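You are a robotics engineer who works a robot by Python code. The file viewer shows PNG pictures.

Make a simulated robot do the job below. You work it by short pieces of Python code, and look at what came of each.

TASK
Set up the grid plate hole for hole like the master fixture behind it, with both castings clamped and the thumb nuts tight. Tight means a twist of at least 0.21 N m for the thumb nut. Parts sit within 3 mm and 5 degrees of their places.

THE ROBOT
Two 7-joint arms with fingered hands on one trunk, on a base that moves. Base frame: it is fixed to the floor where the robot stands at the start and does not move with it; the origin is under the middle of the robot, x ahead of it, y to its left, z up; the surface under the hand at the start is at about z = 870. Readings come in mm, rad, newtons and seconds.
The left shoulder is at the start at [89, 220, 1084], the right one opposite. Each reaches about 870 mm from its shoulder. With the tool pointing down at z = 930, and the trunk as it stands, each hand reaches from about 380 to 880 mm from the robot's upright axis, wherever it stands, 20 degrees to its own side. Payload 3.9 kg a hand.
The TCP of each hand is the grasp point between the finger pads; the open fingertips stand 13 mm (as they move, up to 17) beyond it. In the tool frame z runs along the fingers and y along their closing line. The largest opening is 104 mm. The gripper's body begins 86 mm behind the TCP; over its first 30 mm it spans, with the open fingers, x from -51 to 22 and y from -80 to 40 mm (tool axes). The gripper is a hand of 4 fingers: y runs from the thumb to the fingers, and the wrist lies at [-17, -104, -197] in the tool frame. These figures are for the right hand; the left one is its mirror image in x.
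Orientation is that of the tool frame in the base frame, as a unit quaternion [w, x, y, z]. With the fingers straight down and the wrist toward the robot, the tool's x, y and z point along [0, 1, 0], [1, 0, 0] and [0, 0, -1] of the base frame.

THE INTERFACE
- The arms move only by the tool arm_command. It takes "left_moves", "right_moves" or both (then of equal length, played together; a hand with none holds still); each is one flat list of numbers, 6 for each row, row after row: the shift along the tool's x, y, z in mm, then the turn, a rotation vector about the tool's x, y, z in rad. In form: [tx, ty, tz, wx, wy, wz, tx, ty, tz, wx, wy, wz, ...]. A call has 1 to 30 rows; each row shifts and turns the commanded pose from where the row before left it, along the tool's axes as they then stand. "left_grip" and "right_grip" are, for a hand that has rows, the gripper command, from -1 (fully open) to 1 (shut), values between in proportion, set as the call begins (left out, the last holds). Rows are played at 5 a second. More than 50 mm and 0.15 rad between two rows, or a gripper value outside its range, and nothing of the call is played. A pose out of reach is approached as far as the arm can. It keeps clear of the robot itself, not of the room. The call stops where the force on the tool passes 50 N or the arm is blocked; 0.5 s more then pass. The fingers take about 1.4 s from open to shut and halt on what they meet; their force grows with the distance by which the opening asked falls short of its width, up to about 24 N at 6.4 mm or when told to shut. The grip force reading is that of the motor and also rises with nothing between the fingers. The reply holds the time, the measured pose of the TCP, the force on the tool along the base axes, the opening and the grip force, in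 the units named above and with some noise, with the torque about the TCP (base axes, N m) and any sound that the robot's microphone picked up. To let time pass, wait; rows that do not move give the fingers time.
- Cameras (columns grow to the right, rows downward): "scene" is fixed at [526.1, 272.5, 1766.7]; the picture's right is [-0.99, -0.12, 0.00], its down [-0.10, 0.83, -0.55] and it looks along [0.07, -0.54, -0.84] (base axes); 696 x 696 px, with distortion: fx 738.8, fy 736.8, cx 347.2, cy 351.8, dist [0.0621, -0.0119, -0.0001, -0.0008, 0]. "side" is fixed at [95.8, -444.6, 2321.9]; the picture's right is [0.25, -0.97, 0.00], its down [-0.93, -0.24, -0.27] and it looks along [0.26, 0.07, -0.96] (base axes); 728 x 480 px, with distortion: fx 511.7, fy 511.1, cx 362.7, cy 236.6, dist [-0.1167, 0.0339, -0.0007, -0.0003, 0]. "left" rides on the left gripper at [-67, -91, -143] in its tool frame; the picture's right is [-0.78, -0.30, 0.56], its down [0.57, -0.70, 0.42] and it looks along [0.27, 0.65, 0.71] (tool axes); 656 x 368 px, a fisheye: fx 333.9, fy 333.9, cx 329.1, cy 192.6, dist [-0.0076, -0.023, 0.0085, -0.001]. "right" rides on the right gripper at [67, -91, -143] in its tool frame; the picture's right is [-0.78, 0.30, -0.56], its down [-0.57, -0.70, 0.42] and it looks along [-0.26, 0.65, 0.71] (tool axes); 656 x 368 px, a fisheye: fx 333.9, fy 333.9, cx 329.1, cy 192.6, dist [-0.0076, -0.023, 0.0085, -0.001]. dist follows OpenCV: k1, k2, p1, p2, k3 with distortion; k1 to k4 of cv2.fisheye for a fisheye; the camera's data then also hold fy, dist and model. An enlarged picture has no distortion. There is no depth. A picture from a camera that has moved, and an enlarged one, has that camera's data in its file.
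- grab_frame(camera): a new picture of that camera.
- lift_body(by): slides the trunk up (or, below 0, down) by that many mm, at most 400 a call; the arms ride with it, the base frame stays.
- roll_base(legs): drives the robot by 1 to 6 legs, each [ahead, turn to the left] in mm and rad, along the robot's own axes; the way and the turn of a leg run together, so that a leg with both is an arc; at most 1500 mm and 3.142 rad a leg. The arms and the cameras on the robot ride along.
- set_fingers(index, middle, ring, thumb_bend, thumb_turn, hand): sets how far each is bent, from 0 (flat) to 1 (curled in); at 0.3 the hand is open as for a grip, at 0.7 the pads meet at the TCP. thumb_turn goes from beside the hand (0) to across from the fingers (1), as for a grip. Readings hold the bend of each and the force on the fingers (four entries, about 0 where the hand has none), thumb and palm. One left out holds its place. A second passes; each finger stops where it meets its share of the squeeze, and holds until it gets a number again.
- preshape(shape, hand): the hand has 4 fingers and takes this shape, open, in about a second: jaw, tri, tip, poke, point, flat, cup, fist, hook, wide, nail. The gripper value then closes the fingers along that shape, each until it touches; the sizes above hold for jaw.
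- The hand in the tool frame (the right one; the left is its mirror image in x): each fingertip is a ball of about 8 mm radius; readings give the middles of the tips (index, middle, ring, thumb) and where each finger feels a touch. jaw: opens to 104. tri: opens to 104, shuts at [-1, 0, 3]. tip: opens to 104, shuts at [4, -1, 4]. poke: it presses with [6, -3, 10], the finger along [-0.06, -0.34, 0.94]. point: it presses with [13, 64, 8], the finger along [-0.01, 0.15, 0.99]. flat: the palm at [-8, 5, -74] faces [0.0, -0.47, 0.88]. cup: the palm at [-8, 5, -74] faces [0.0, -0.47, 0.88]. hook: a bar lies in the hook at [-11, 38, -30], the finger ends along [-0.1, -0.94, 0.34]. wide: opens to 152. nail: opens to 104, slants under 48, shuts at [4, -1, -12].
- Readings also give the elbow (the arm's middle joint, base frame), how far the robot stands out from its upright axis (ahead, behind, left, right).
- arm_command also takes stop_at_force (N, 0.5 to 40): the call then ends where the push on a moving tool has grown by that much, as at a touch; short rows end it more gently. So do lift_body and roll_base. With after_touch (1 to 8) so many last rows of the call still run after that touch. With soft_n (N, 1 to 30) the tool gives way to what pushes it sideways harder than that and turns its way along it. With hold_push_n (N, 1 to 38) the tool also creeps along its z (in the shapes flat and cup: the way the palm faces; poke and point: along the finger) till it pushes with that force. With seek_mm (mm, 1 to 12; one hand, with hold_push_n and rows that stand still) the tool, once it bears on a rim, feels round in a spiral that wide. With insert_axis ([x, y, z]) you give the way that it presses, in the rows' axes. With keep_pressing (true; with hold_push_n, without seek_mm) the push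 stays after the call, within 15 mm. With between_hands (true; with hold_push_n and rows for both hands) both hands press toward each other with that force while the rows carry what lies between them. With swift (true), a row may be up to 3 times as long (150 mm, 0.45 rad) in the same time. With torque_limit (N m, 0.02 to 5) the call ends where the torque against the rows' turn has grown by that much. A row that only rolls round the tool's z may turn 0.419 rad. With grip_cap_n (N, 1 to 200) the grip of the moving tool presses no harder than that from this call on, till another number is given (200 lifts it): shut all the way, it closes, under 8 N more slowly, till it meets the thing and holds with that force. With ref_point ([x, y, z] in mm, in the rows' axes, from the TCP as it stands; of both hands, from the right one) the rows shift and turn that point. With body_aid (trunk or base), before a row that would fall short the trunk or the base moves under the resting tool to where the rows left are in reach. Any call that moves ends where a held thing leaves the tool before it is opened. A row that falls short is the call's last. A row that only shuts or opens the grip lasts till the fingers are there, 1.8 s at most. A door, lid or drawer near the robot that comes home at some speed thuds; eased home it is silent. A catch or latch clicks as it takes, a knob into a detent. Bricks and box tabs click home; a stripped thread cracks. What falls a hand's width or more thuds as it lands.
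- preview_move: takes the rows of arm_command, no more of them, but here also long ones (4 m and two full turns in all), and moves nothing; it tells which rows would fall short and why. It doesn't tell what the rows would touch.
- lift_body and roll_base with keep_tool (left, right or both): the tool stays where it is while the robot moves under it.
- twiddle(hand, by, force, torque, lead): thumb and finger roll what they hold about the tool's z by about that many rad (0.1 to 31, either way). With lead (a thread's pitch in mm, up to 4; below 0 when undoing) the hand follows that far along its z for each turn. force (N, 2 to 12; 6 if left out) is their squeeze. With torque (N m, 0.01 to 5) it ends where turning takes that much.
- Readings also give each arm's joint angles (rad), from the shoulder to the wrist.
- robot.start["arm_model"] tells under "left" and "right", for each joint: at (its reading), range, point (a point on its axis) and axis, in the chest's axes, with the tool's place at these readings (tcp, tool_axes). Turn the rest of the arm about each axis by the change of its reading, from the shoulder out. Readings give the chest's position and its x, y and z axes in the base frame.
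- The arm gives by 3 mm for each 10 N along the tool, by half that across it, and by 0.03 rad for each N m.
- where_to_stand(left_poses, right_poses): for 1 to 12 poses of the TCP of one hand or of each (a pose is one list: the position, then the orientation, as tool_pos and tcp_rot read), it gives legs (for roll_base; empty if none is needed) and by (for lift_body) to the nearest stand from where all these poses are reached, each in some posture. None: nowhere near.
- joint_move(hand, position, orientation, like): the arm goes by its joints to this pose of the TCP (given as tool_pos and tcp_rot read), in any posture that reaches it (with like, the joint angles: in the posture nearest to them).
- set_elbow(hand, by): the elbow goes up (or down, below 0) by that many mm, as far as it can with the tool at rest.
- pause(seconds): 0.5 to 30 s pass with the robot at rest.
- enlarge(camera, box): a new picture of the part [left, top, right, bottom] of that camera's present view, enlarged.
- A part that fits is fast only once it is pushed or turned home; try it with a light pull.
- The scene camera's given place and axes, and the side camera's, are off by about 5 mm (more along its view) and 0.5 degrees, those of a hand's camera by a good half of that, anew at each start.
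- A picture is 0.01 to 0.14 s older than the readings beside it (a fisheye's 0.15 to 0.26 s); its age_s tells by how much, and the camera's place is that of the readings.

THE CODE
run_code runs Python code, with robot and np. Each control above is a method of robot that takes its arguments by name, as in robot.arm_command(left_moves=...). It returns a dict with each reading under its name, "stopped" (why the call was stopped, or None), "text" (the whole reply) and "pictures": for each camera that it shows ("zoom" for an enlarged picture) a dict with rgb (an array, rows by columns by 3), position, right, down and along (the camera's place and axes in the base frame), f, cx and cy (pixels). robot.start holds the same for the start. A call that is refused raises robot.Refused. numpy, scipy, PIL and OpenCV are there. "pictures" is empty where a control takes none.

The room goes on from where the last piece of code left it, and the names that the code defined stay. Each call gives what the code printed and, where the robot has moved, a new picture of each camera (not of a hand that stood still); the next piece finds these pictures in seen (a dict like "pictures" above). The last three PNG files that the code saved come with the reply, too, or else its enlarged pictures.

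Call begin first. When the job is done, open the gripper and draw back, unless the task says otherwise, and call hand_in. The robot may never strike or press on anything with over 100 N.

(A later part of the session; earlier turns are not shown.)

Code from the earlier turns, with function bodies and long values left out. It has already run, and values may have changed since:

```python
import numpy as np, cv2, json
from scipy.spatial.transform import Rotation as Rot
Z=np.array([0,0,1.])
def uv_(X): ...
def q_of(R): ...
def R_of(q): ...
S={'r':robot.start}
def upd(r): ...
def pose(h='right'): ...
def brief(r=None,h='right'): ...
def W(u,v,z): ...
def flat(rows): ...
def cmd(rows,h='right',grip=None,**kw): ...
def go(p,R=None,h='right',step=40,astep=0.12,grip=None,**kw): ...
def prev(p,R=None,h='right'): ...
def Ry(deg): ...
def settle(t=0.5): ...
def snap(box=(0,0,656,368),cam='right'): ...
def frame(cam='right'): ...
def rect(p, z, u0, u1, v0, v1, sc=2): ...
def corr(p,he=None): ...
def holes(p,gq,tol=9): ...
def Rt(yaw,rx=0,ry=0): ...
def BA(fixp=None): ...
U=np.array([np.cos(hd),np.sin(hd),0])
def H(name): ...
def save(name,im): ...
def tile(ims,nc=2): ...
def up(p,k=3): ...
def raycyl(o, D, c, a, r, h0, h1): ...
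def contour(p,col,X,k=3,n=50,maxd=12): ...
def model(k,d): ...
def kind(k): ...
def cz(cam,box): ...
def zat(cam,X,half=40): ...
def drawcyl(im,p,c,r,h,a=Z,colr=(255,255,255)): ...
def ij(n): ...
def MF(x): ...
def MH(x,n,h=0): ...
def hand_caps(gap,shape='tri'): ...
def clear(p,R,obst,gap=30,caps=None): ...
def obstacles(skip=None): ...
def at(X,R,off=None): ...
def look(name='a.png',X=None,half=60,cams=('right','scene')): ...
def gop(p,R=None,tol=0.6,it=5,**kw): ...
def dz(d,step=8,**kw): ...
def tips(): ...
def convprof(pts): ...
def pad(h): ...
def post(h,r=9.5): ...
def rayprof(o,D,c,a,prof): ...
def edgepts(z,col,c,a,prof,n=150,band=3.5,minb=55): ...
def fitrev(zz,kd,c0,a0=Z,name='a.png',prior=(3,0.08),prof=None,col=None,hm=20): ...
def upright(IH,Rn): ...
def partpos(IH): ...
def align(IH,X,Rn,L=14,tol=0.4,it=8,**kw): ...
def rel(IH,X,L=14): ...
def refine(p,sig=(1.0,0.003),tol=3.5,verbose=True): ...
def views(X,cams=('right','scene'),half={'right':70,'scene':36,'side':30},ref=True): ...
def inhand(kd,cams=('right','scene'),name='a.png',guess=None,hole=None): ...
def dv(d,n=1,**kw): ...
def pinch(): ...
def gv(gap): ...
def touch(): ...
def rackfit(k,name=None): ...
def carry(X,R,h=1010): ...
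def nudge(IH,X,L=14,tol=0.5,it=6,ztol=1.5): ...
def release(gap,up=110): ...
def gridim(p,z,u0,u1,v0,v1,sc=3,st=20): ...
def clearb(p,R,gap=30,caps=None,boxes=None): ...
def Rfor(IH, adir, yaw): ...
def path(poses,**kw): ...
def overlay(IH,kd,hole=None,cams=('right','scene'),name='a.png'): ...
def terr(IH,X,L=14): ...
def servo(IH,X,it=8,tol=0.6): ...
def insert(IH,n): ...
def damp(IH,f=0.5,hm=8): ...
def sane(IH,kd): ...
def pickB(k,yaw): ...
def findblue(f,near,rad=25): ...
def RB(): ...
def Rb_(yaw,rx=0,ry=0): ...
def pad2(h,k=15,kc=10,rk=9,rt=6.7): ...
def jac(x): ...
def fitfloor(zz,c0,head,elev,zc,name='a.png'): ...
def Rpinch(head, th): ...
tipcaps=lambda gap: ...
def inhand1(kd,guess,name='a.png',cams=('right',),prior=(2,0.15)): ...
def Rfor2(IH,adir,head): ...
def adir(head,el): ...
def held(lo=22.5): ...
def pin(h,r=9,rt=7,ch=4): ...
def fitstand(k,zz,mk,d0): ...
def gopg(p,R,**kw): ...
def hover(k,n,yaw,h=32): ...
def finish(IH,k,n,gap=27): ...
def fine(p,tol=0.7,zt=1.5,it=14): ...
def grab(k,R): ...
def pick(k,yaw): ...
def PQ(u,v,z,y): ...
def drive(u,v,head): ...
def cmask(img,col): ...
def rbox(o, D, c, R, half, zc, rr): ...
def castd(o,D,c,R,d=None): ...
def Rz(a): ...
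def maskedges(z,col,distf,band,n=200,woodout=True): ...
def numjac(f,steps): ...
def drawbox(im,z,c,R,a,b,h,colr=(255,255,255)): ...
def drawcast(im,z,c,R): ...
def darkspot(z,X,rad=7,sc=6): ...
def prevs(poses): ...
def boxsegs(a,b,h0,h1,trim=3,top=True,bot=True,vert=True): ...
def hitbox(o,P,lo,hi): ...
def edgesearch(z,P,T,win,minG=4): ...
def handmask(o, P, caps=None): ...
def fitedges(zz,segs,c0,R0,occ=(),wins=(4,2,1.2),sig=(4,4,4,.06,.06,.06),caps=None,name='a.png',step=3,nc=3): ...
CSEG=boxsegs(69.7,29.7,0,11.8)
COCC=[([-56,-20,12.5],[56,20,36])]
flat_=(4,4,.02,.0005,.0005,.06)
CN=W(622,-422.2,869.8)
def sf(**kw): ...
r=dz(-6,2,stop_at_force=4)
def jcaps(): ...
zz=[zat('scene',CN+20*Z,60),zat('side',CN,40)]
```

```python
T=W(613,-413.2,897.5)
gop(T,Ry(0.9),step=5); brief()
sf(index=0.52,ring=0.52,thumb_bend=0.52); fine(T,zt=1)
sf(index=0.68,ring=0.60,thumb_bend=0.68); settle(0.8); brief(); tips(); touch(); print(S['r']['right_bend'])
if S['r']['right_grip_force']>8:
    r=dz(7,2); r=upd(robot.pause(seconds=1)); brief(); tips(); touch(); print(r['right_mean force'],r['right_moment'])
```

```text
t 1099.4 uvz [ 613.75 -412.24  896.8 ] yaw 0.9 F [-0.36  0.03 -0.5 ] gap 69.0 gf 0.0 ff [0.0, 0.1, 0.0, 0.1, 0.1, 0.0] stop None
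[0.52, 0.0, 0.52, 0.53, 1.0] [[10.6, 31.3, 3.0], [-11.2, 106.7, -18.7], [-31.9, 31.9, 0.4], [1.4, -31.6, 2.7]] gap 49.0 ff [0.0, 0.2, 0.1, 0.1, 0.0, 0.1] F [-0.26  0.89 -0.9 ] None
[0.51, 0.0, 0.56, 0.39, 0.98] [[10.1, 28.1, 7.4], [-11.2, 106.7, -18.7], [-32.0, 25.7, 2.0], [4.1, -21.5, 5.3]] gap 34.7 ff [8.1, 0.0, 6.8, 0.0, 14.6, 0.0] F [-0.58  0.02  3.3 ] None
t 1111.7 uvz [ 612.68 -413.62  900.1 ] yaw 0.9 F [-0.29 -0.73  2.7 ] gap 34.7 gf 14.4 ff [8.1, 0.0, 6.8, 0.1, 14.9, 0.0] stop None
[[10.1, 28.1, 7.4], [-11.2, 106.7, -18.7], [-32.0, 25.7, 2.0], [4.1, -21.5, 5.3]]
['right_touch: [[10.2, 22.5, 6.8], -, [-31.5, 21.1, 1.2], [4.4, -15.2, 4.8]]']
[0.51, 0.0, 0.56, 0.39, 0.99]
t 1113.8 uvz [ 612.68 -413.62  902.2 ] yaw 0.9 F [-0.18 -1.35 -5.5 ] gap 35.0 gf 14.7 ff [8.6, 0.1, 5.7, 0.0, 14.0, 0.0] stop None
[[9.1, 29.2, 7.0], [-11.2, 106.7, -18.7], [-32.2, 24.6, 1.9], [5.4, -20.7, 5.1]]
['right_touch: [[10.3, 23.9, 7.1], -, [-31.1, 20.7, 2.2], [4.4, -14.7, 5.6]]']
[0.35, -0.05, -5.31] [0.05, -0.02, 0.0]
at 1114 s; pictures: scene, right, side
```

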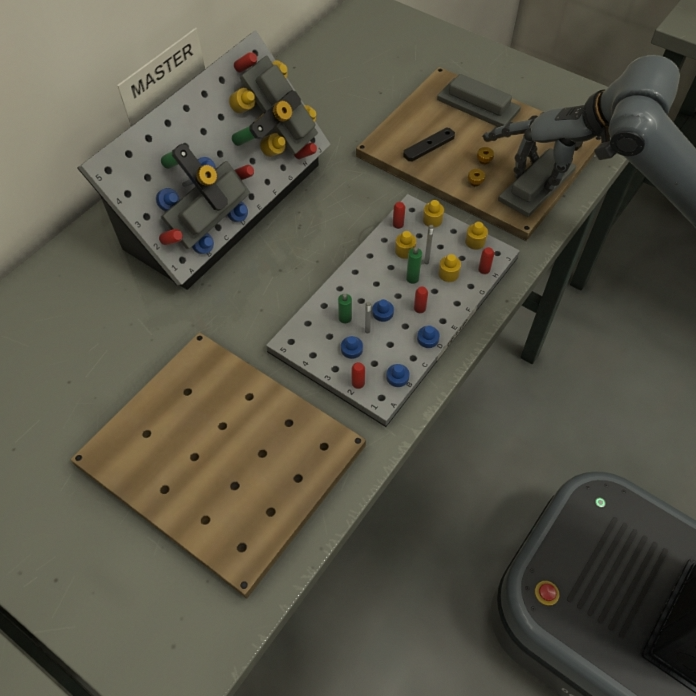

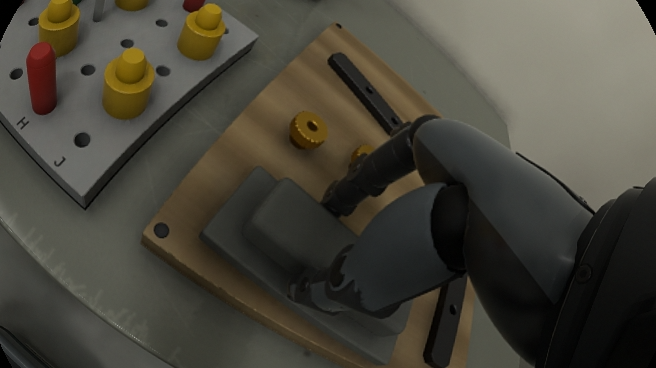

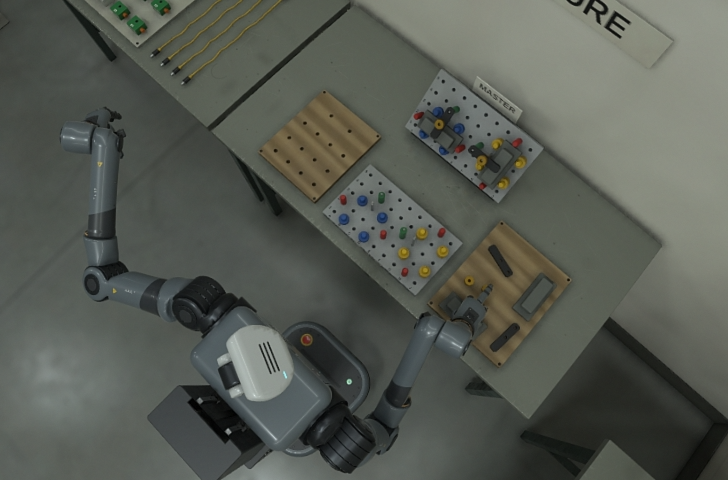

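```python
r=dz(10,3); r=upd(robot.pause(seconds=1)); brief(); tips(); touch(); print(r['right_mean force'],r['right_moment'])
def inhand(c,R): p,Rh=pose();return Rh.T@(c-p),Rh.T@R
def world(ih): p,Rh=pose();return p+Rh@ih[0],Rh@ih[1]
p,Rh=pose();c0=p+Rh@np.array([-9.5,3,30.3])
zz=[corr(frame()),zat('scene',c0+15*Z,60),zat('side',c0,40)]
N2=fitedges(zz,CSEG,c0,Rz(89),COCC,wins=(5,3,1.5,1.2),caps=jcaps())
ih=inhand(*N2);print(ih[0],np.degrees(Rot.from_matrix(ih[1]@np.diag([1,-1,-1])).as_rotvec()))
r=upd(robot.pause(seconds=5)); brief(); tips(); touch()
zz=[corr(frame()),zat('scene',c0+15*Z,60),zat('side',c0,40)]
N2=fitedges(zz,CSEG,*N2,COCC,wins=(2,1.2),caps=jcaps())
ih=inhand(*N2);print(ih[0],np.degrees(Rot.from_matrix(ih[1]@np.diag([1,-1,-1])).as_rotvec()))
```

```text
t 1116.0 uvz [ 614.06 -414.69  912.9 ] yaw 0.9 F [-0.3  -0.28 -5.1 ] gap 35.0 gf 13.6 ff [8.5, 0.0, 5.6, 0.0, 14.1, 0.0] stop None
[[9.1, 29.2, 7.0], [-11.2, 106.7, -18.7], [-32.2, 24.6, 1.9], [5.4, -20.7, 5.1]]
['right_touch: [[9.8, 23.2, 6.8], -, [-31.3, 20.1, 2.5], [4.0, -14.4, 4.4]]']
[-0.11, -0.05, -5.4] [0.02, -0.01, -0.04]
fit n [62, 89, 78] med 0.24 c [ 616.49 -423.39  885.27] dir 85.14 tilt [0.3  3.26]
[-8.7   2.25 27.64] [ 0.29 -3.22  5.72]
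t 1121.0 uvz [ 614.01 -414.6   912.9 ] yaw 0.9 F [ 0.23 -0.22 -5.1 ] gap 35.0 gf 14.3 ff [8.6, 0.0, 5.7, 0.0, 14.1, 0.1] stop None
[[9.1, 29.2, 7.0], [-11.2, 106.7, -18.7], [-32.2, 24.6, 1.9], [5.4, -20.7, 5.1]]
['right_touch: [[9.9, 24.2, 7.2], -, [-31.0, 20.2, 0.8], [4.1, -14.4, 5.8]]']
fit n [65, 90, 84] med 0.28 c [ 615.43 -423.37  886.84] dir 84.23 tilt [0.76 4.35]
[-8.76  1.24 26.07] [ 0.67 -4.33  6.65]
at 1121 s; pictures: scene, right, side, a.png
```

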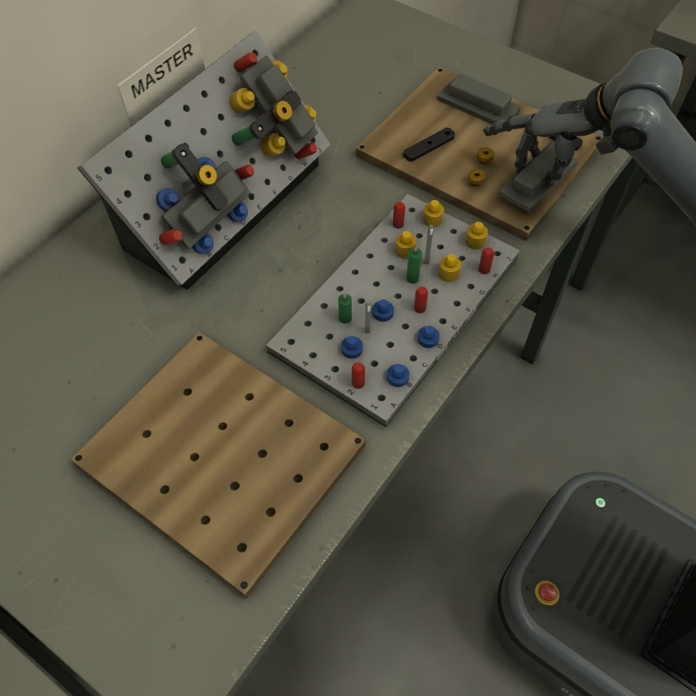

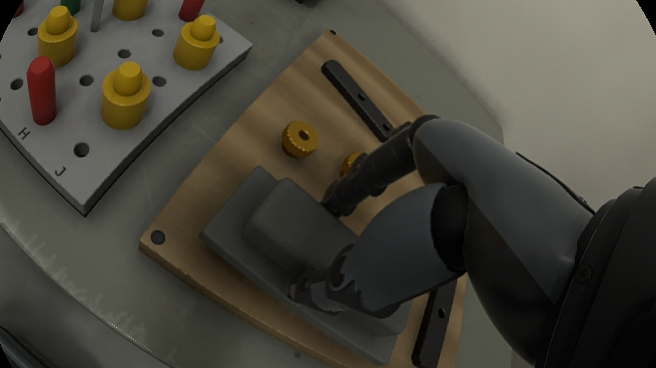

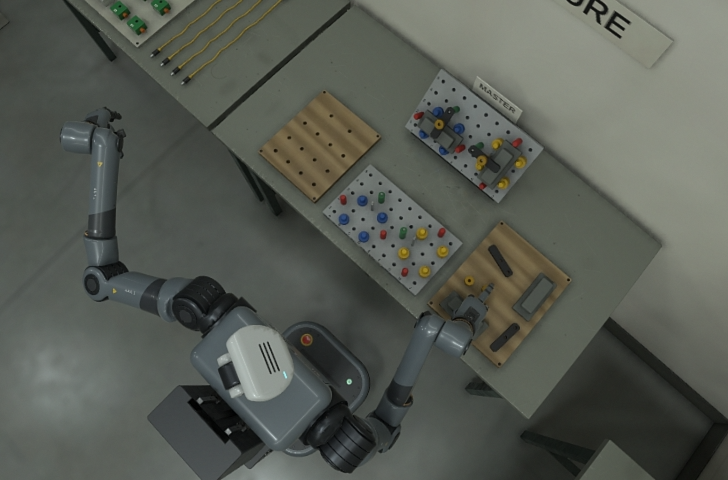

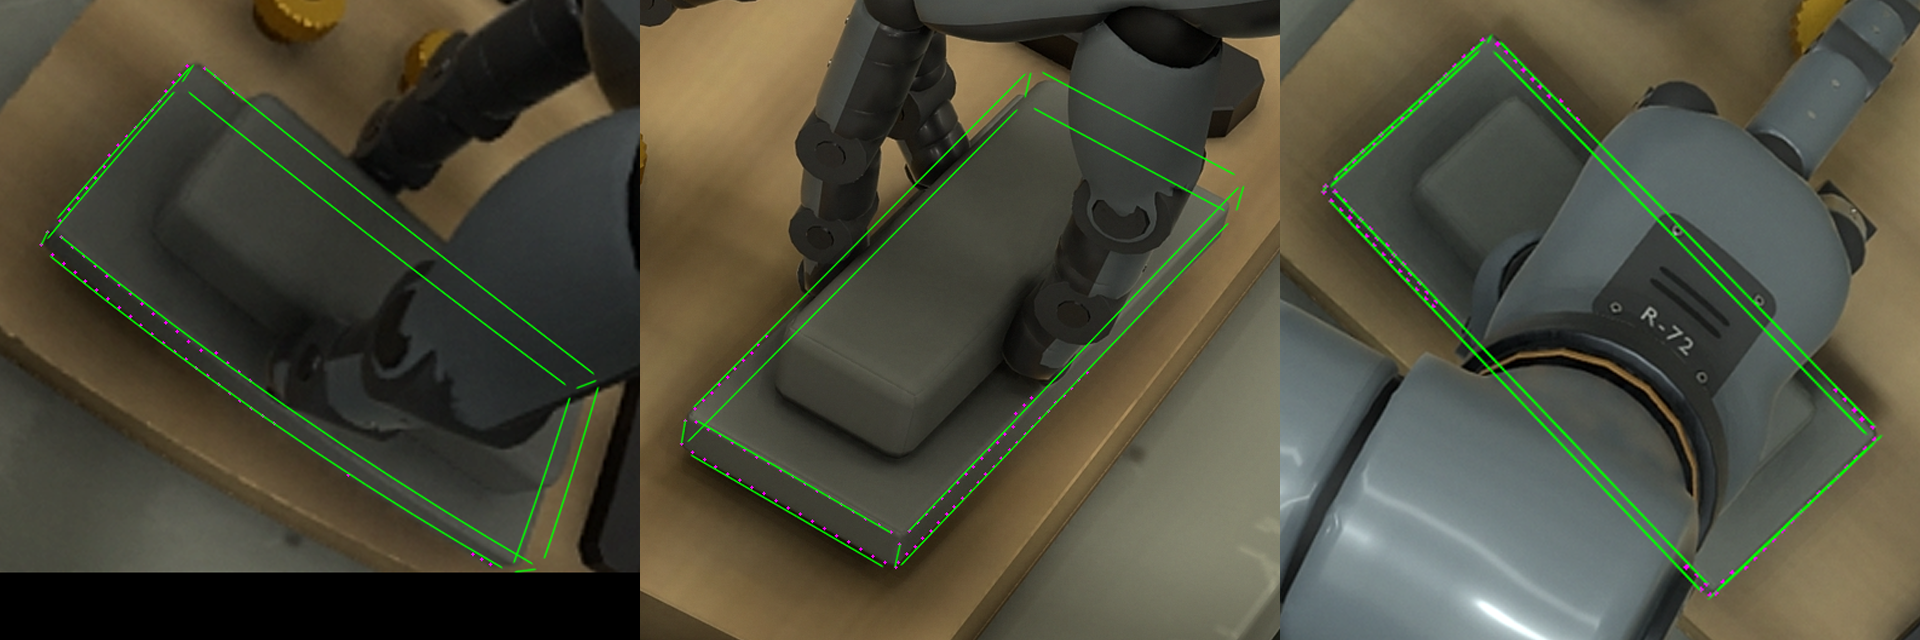

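```python
def handmask(o,P,caps=None):
    p,R=pose();hid=np.zeros(len(P),bool);d=o-P;L=np.linalg.norm(d,axis=1);d=d/L[:,None]
    for a,b,r in caps:
        for c in p+(np.linspace(0,1,7)[:,None]*(np.array(b)-a)+a)@R.T:
            t=((c-P)*d).sum(1);hid|=(t>0)&(t<L)&(np.linalg.norm(c-P-d*t[:,None],axis=1)<r*0.9)
    return hid
_es=edgesearch
def edgesearch(z,P,T,win,minG=3): return _es(z,P,T,win,minG)
for d0 in (85,86):
    N2=fitedges(zz,CSEG,W(616.5,-423.4,882.5),Rz(d0),COCC,wins=(2.5,1.5,1.2,1.0),caps=jcaps(),step=2)
    ih=inhand(*N2);print(ih[0],np.degrees(Rot.from_matrix(ih[1]@np.diag([1,-1,-1])).as_rotvec()))
```

```text
fit n [165, 162, 137] med 0.15 c [ 616.9  -423.06  883.97] dir 84.83 tilt [-2.88  1.15]
[-8.47  2.71 28.94] [-2.83 -0.99  6.02]
fit n [164, 171, 139] med 0.16 c [ 616.81 -423.02  884.01] dir 84.98 tilt [-2.41  0.74]
[-8.43  2.62 28.91] [-2.33 -0.6   5.88]
at 1121 s; pictures: a.png
```

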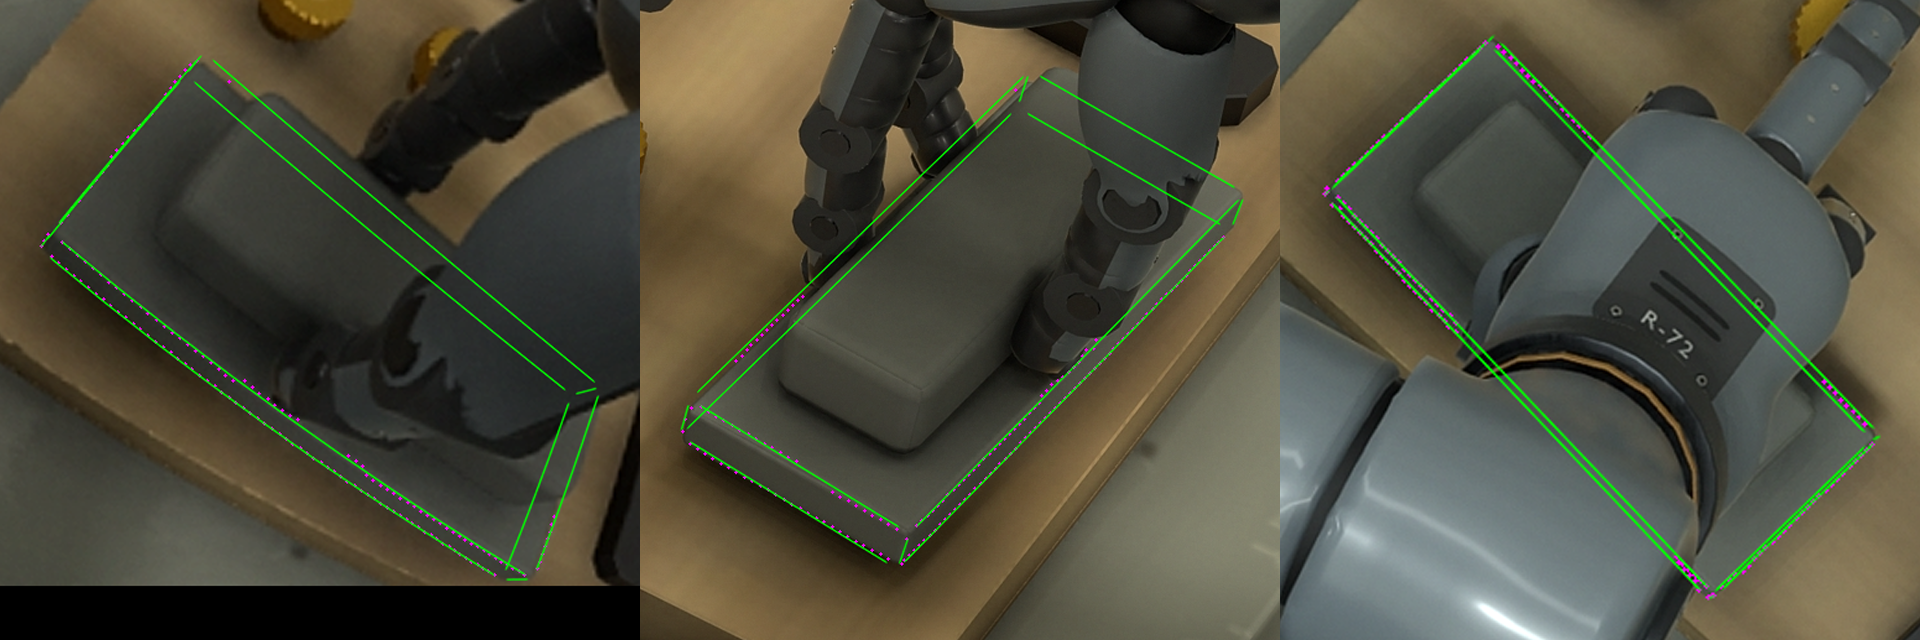

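```python
N2=fitedges(zz,CSEG,W(616.5,-423.2,882.8),Rz(85),COCC,wins=(2,1.2,1.0),caps=jcaps(),step=2,sig=(4,4,.3,.004,.004,.06))
ih=inhand(*N2);print(ih[0],np.degrees(Rot.from_matrix(ih[1]@np.diag([1,-1,-1])).as_rotvec()))
def handfor(ih,c,R): Rh=R@ih[1].T;return c-Rh@ih[0],Rh
cT=H('C2')+11*Z
pT,RT=handfor(ih,cT,Rz(90));print(uv_(pT))
ob=obstacles();caps=jcaps()
for i,cp in enumerate(caps[:9]):print(i,clear(pT,RT,ob,caps=[cp]))
print('stud in tool',RT.T@(H('C3')+69*Z-pT),'post',RT.T@(H('C4')+57*Z-pT))
```

```text
fit n [163, 167, 138] med 0.20 c [ 616.66 -423.04  883.16] dir 85.30 tilt [-0.03 -0.09]
[-8.45  2.47 29.75] [0.07 0.15 5.57]
[632.44 -10.44 910.53]
0 (7.8, 'B1')
1 (9.2, 'C3')
2 (0.9, 'GS')
3 (15.0, 'C3')
4 (7.2, 'C3')
5 (7.8, 'C3')
6 (15.3, 'B2')
7 (23.4, 'B2')
8 (51.0, 'B2')
stud in tool [-12.49  42.34 -28.2 ] post [-16.34  82.14 -16.14]
at 1121 s; pictures: a.png
```

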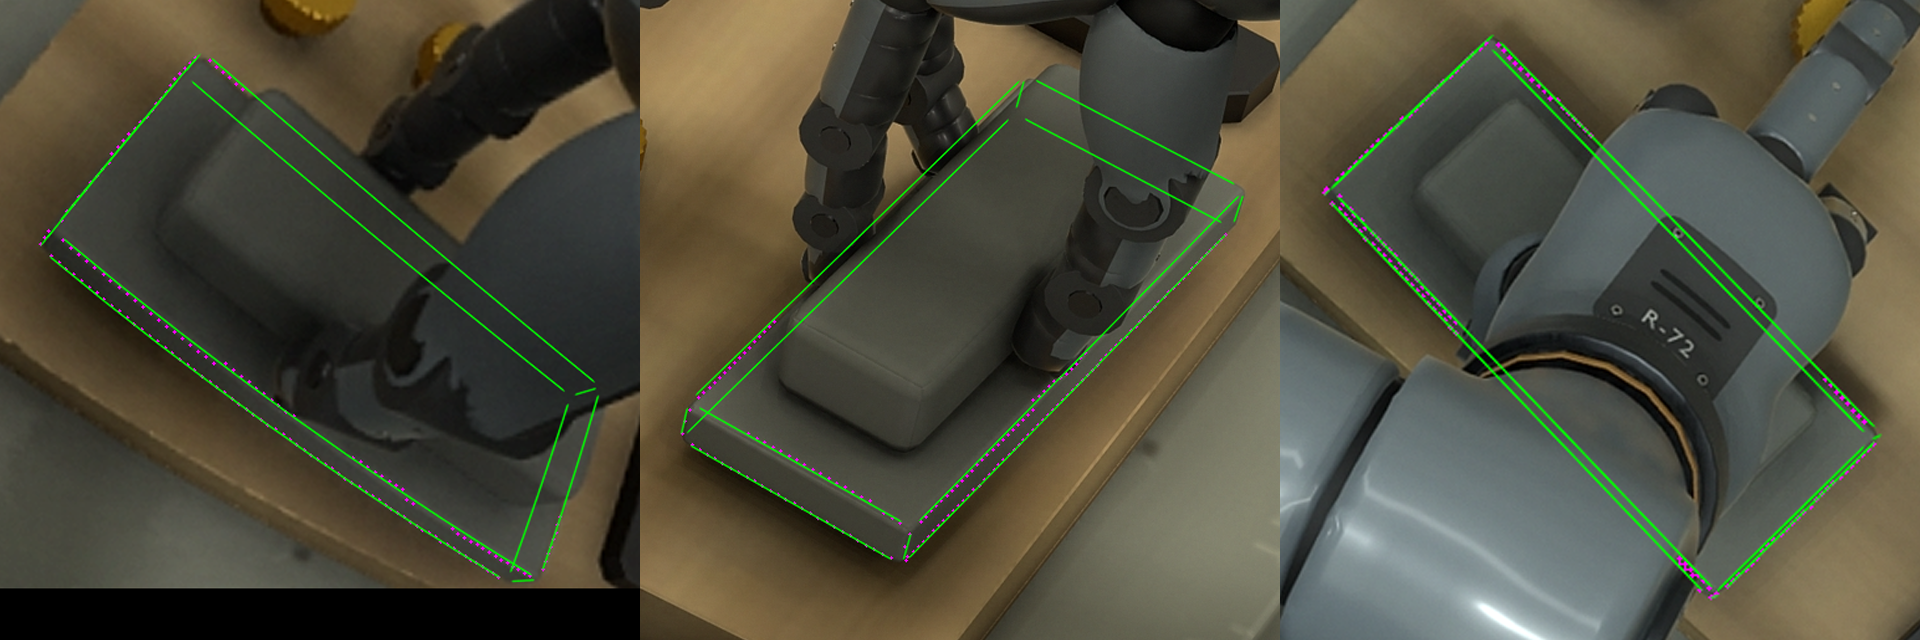

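```python
IHC=ih
def ok_(lo=9):
    r=S['r'];g=r['right_grip_force']>lo and not r['stopped']
    if not g:print('NOT OK');brief()
    return g
p,R=pose()
go(W(625,-415,950),step=6); 
if ok_(): go(W(636,-415,1005),RT,step=10)
if ok_(): go(W(634,-200,1005),RT,step=15)
if ok_(): go(pT+Z*(1005-pT[2]),RT,step=15)
if ok_(): gop(pT+Z*66,RT,step=8)
brief();tips()
c0,R0=world(IHC)
f=corr(frame());f=corr(f,refine(f))
zz=[f,zat('scene',c0+15*Z,65),zat('side',c0,40)]
N3=fitedges(zz,CSEG,c0,R0,COCC,wins=(2.5,1.5,1.0),caps=jcaps(),step=2,sig=(4,4,.5,.005,.005,.03))
print('pred',uv_(c0),'target',uv_(cT))
```

```text
t 1136.9 uvz [632.86 -10.2  976.4 ] yaw 5.5 F [-0.57 -0.42 -5.1 ] gap 35.0 gf 14.0 ff [8.6, 0.0, 5.3, 0.0, 14.1, 0.0] stop None
[[9.1, 29.2, 7.0], [-11.2, 106.7, -18.7], [-30.9, 23.9, 2.8], [5.4, -20.7, 5.1]]
refine 11 mean err [ 0.36 -0.1 ] dx [-0.13  0.29  0.37] [ 0.12  0.26 -0.39] res 0.44
fit n [163, 164, 169] med 0.26 c [636.13 -18.58 946.45] dir 88.97 tilt [-0.03  0.17]
pred [636.17 -18.53 946.7 ] target [635.76 -18.69 880.81]
at 1137 s; pictures: scene, right, side, a.png
```

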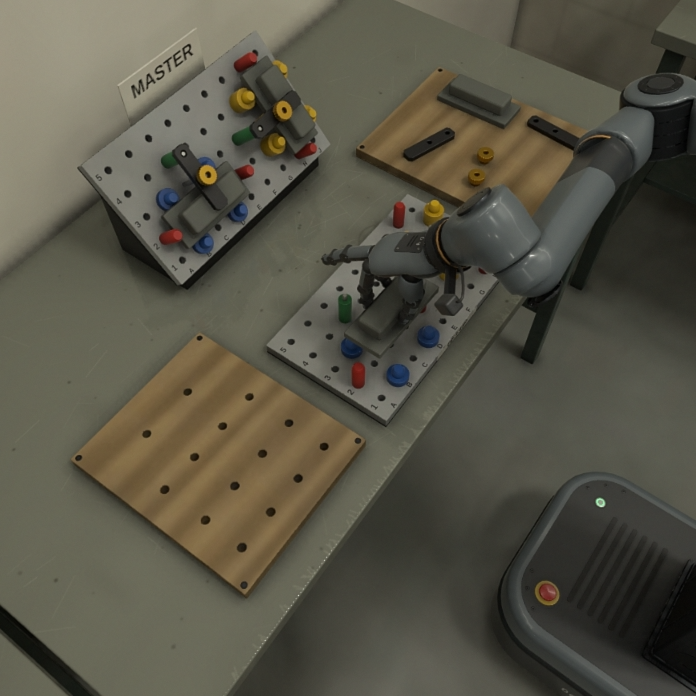

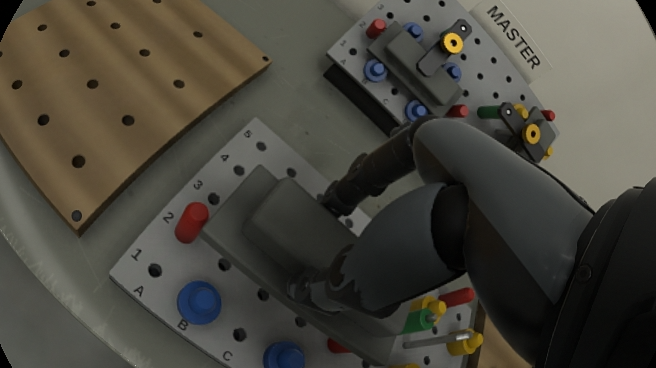

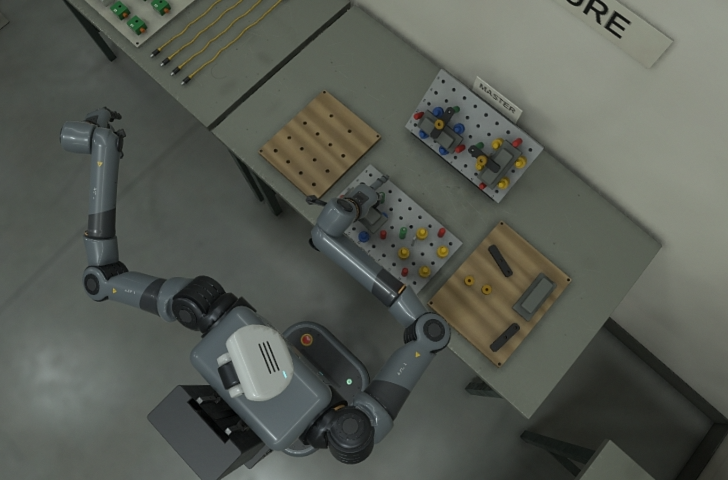

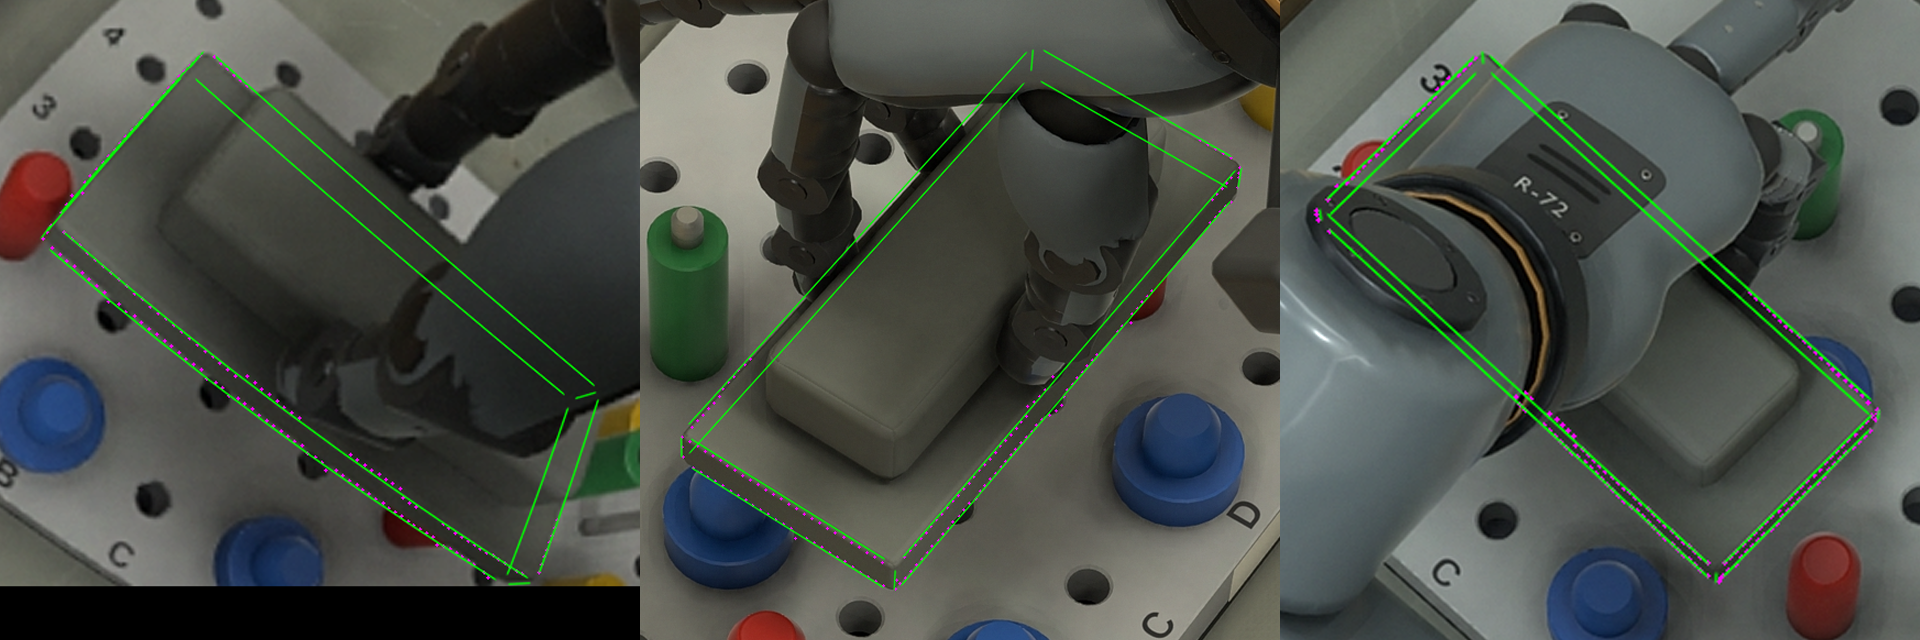

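```python
IHC=inhand(*N3)
def level(ih,Rw):
    # keep yaw of the measurement, assume level
    return ih
pT,RT=handfor(IHC,cT,Rz(90));print(uv_(pT),S['r']['right_elbow'])
def gopR(p,R,step=6,it=6):
    r=go(p,R,step=step,stop_at_force=4)
    if r['stopped']:return r
    for k in range(it):
        settle();p0,R0=pose();e=p-p0;a=Rot.from_matrix(R0.T@R).as_rotvec()
        if np.linalg.norm(e[:2])<0.6 and abs(e[2])<1.5 and np.linalg.norm(a)<0.007:break
        r=cmd([list(R0.T@e*0.4)+list(a*0.5)])
    return S['r']
gopR(pT+Z*38,RT);brief()
def meas(ih,name='a.png'):
    c0,R0=world(ih);f=corr(frame());f=corr(f,refine(f))
    zz=[f,zat('scene',c0+15*Z,65),zat('side',c0,40)]
    N=fitedges(zz,CSEG,c0,R0,COCC,wins=(2,1.5,1.0),caps=jcaps(),step=2,sig=(4,4,.5,.005,.005,.03),name=name);print('pred',uv_(c0));return N
N3=meas(IHC)
```

```text
[632.35 -10.45 910.78] [234.6, -553.5, 1108.4]
t 1142.8 uvz [632.47 -10.52 949.3 ] yaw 6.6 F [ 0.42 -0.34 -5.  ] gap 35.1 gf 13.9 ff [8.8, 0.0, 5.2, 0.0, 14.2, 0.1] stop None
refine 10 mean err [ 0.33 -0.97] dx [-0.72 -0.33 -0.35] [-0.21  0.42  0.02] res 0.67
fit n [158, 164, 167] med 0.20 c [636.75 -18.5  918.99] dir 89.95 tilt [-0.12 -0.24]
pred [635.96 -18.6  919.29]
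at 1143 s; pictures: scene, right, side, a.png
```

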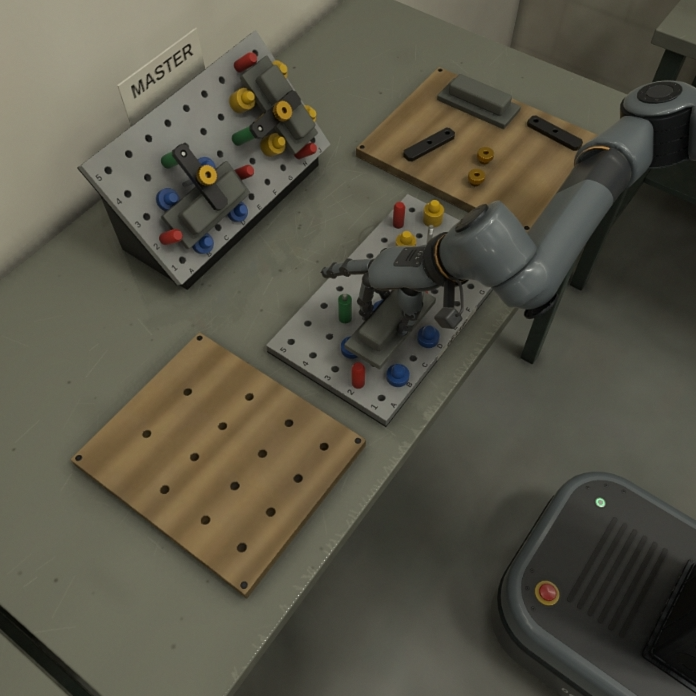

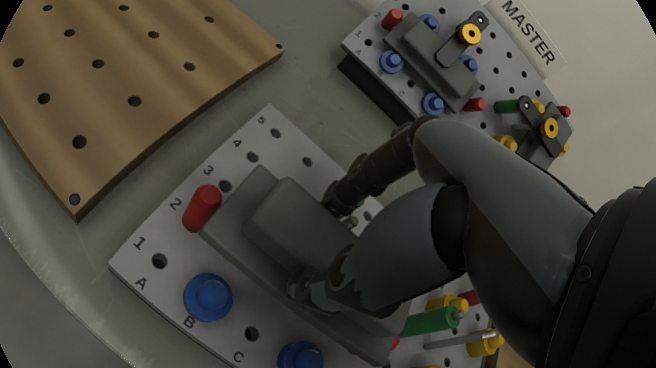

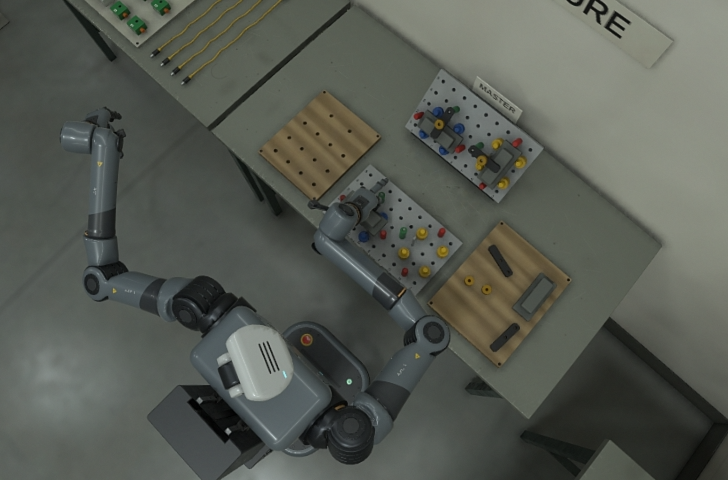

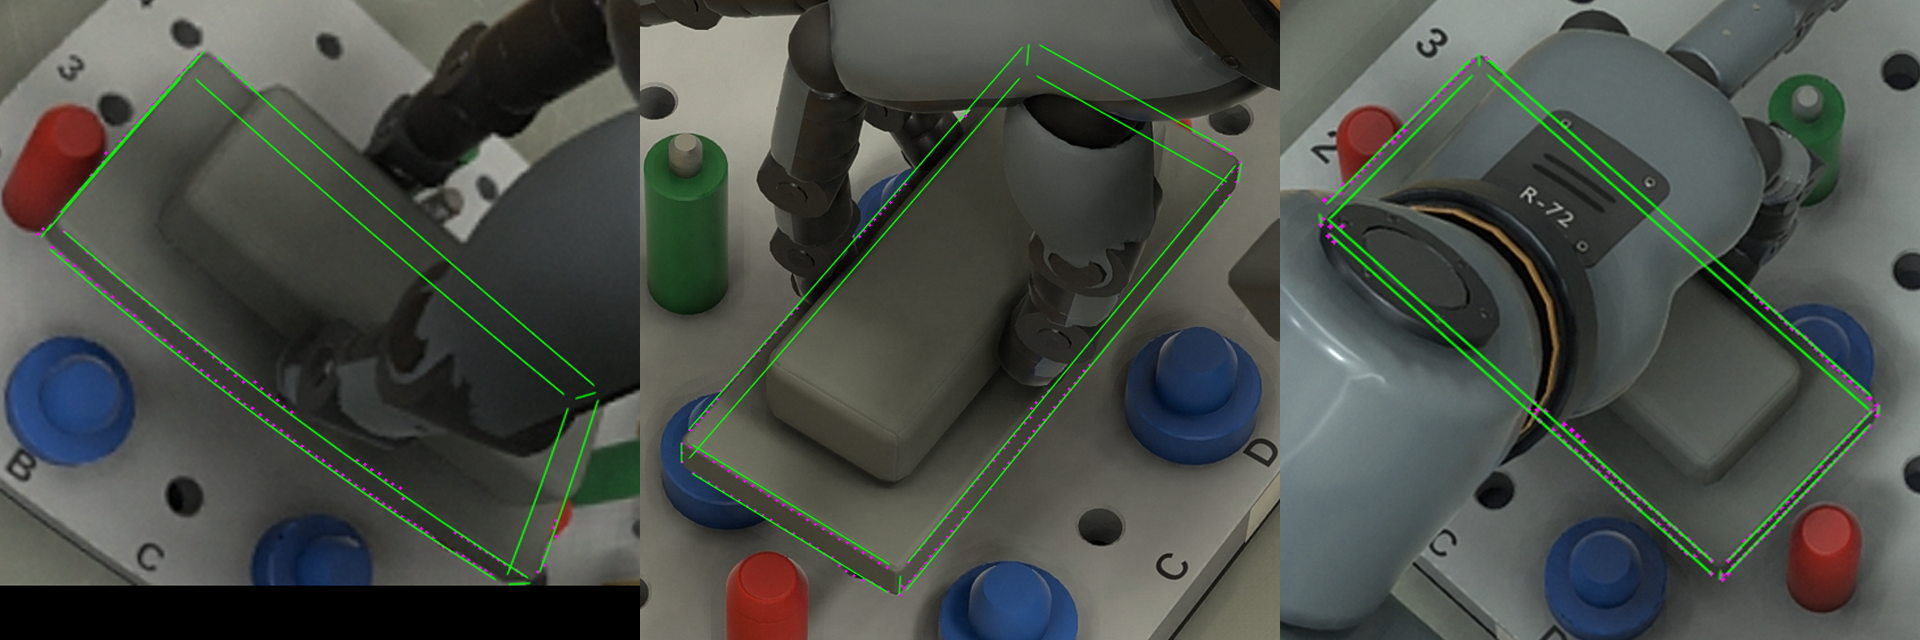

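```python
r=dv((-0.7,-0.2,-20),8,stop_at_force=4);settle();brief();print(uv_(world(IHC)[0]))
N3=meas(IHC)
e=cT-N3[0]
if not r['stopped'] and np.linalg.norm(e[:2])<1.6:
    e=uv_(e);r=dv((e[0]*.6,e[1]*.6,e[2]-4),12,stop_at_force=6);r2=upd(robot.pause(seconds=0.6));print(r['stopped']);brief();print(uv_(world(IHC)[0]),r2['right_mean force'],r2['right_moment']);touch()
    N3=meas(IHC)
```

```text
t 1145.3 uvz [630.62 -10.28 928.7 ] yaw 6.2 F [-0.24  0.44 -5.3 ] gap 35.1 gf 14.7 ff [8.8, 0.1, 5.3, 0.0, 14.0, 0.0] stop None
[634.03 -18.44 898.7 ]
refine 9 mean err [-0.35  1.19] dx [ 1.    0.59 -0.43] [-0.21 -0.57 -1.49] res 0.48
fit n [146, 159, 157] med 0.21 c [635.03 -18.58 898.12] dir 89.39 tilt [-0.07 -0.15]
pred [634.03 -18.44 898.7 ]
stopped in row 12 (right hand): the force on the tool changed by as much as was asked; the commanded pose now lies on the row's line, as far along as the tool got
t 1148.9 uvz [630.51 -12.16 912.5 ] yaw 6.2 F [-1.44  0.13 -3.5 ] gap 35.1 gf 14.8 ff [8.8, 0.0, 6.1, 0.0, 14.5, 0.0] stop None
[633.89 -20.24 882.48] [0.31, 0.01, -3.39] [0.0, -0.04, 0.05]
['right_touch: [[9.8, 23.6, 6.4], -, [-29.8, 18.9, 1.6], [4.9, -15.5, 5.2]]']
refine 8 mean err [ 0.06 -0.87] dx [-0.39 -0.34 -0.53] [-0.75  0.96 -0.06] res 0.38
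fit n [128, 159, 150] med 0.22 c [635.05 -19.01 882.15] dir 89.58 tilt [-0.01 -0.27]
pred [633.89 -20.24 882.48]
at 1149 s; pictures: scene, right, side, a.png
```

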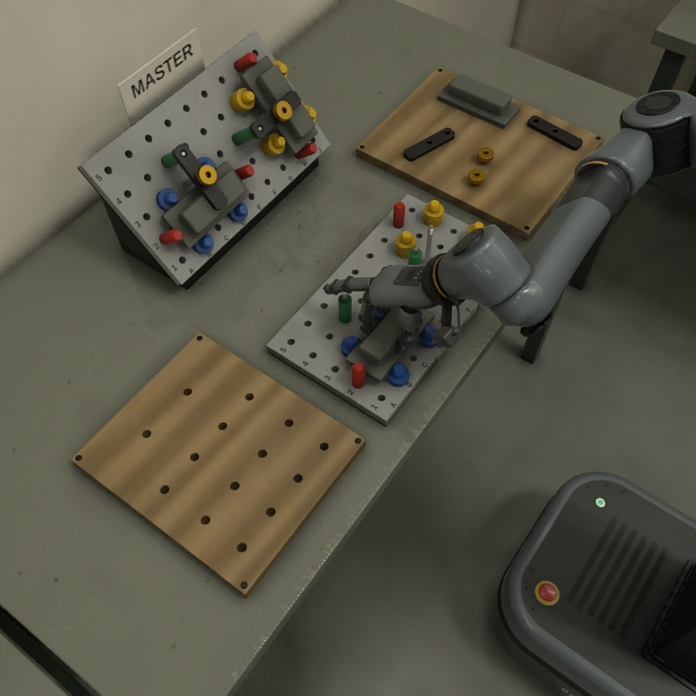

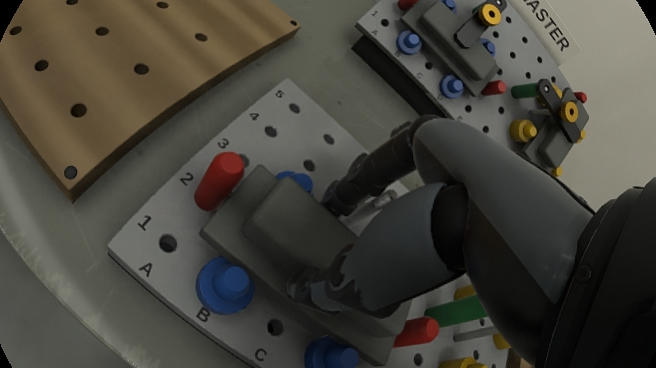

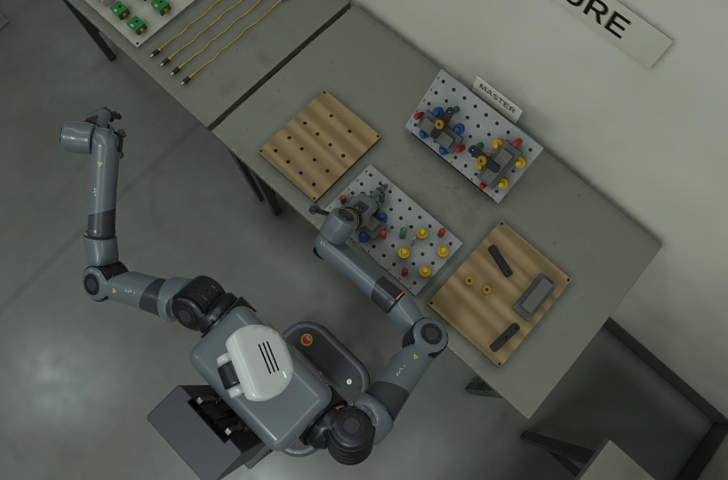

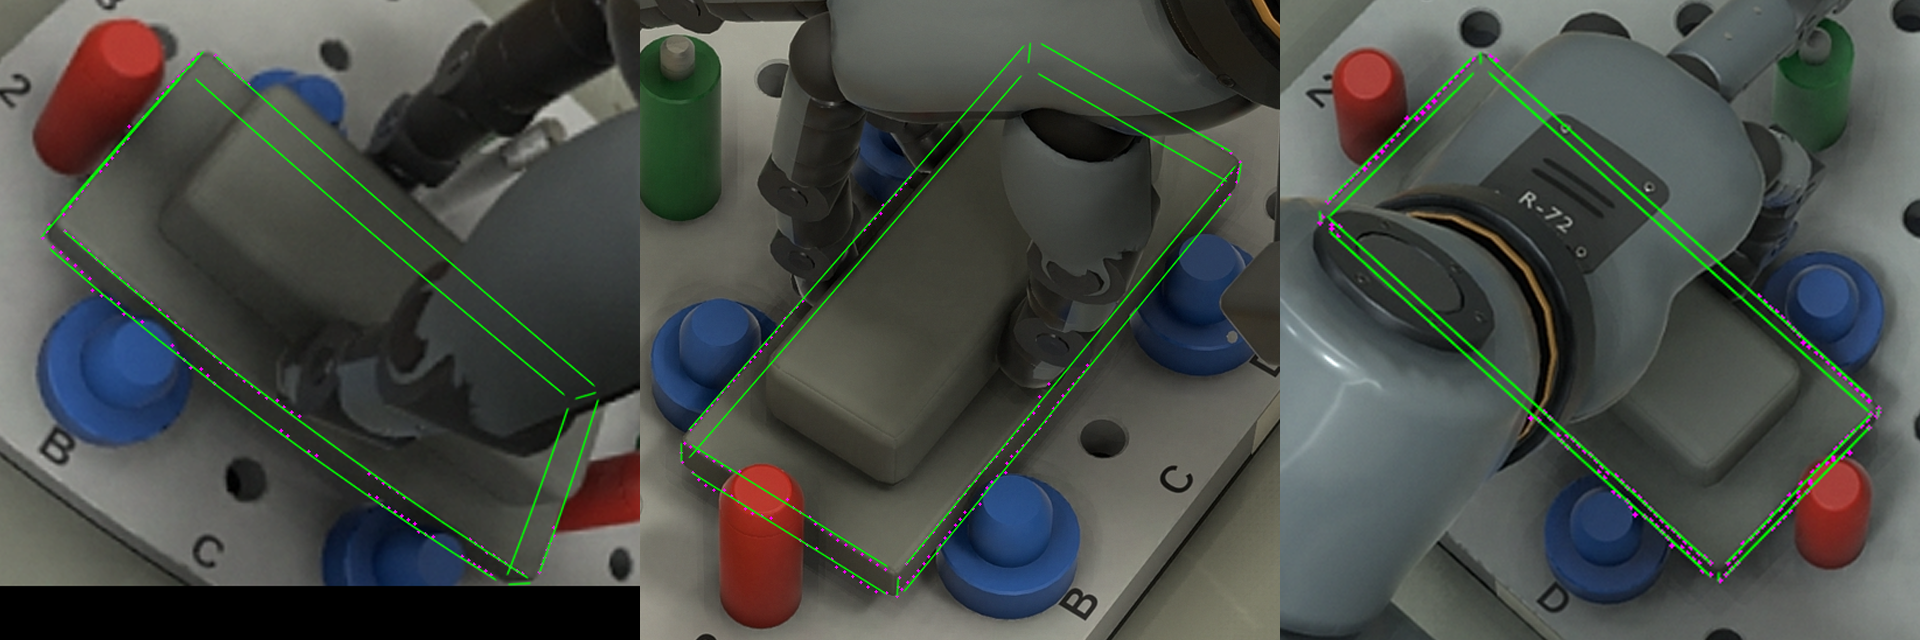

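```python
for k in range(4):
    r=dv((0.2,0.3,-1.2)); r=upd(robot.pause(seconds=0.6)); print(uv_(pose()[0]),r['right_mean force'])
    if r['right_mean force'][2]>0.3:break
sf(index=0.51,ring=0.51,thumb_bend=0.50); settle(0.4); brief()
if S['r']['right_grip_force']<1.5:
    r=dz(48,6,stop_at_force=4); print(r['stopped'])
    if not r['stopped']: dz(70,25)
    go(W(680,-330,1040),Ry(10))
zz=[zat('scene',cT+15*Z,65),zat('side',cT,40)]
N4=fitedges(zz,CSEG,cT,Rz(90),COCC,wins=(2,1.5,1.0),step=2,sig=(4,4,1,.01,.01,.03))
```

```text
[630.78 -12.02 912.5 ] [-0.67, -0.39, -2.51]
[630.67 -11.62 912.1 ] [-0.07, -1.56, 1.66]
[0.51, 0.0, 0.51, 0.54, 1.0] [[9.9, 33.8, 3.9], [-11.2, 106.7, -18.7], [-31.5, 32.8, 1.6], [1.5, -28.4, 2.7]] gap 46.2 ff [0.1, 0.0, 0.1, 0.1, 0.1, 0.0] F [ 0.57 -0.83 -0.6 ] None
Traceback (most recent call last):
  File "code111", line 5, in <module>
    sf(index=0.51,ring=0.51,thumb_bend=0.50); settle(0.4); brief()
                                              ~~~~~~^^^^^
  File "code8", line 3, in settle
    def settle(t=0.5): return upd(robot.pause(seconds=t))
                                  ~~~~~~~~~~~^^^^^^^^^^^
Refused: 0.4 is not a number from 0.5 to 30
at 1153 s; pictures: scene, right, side
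```

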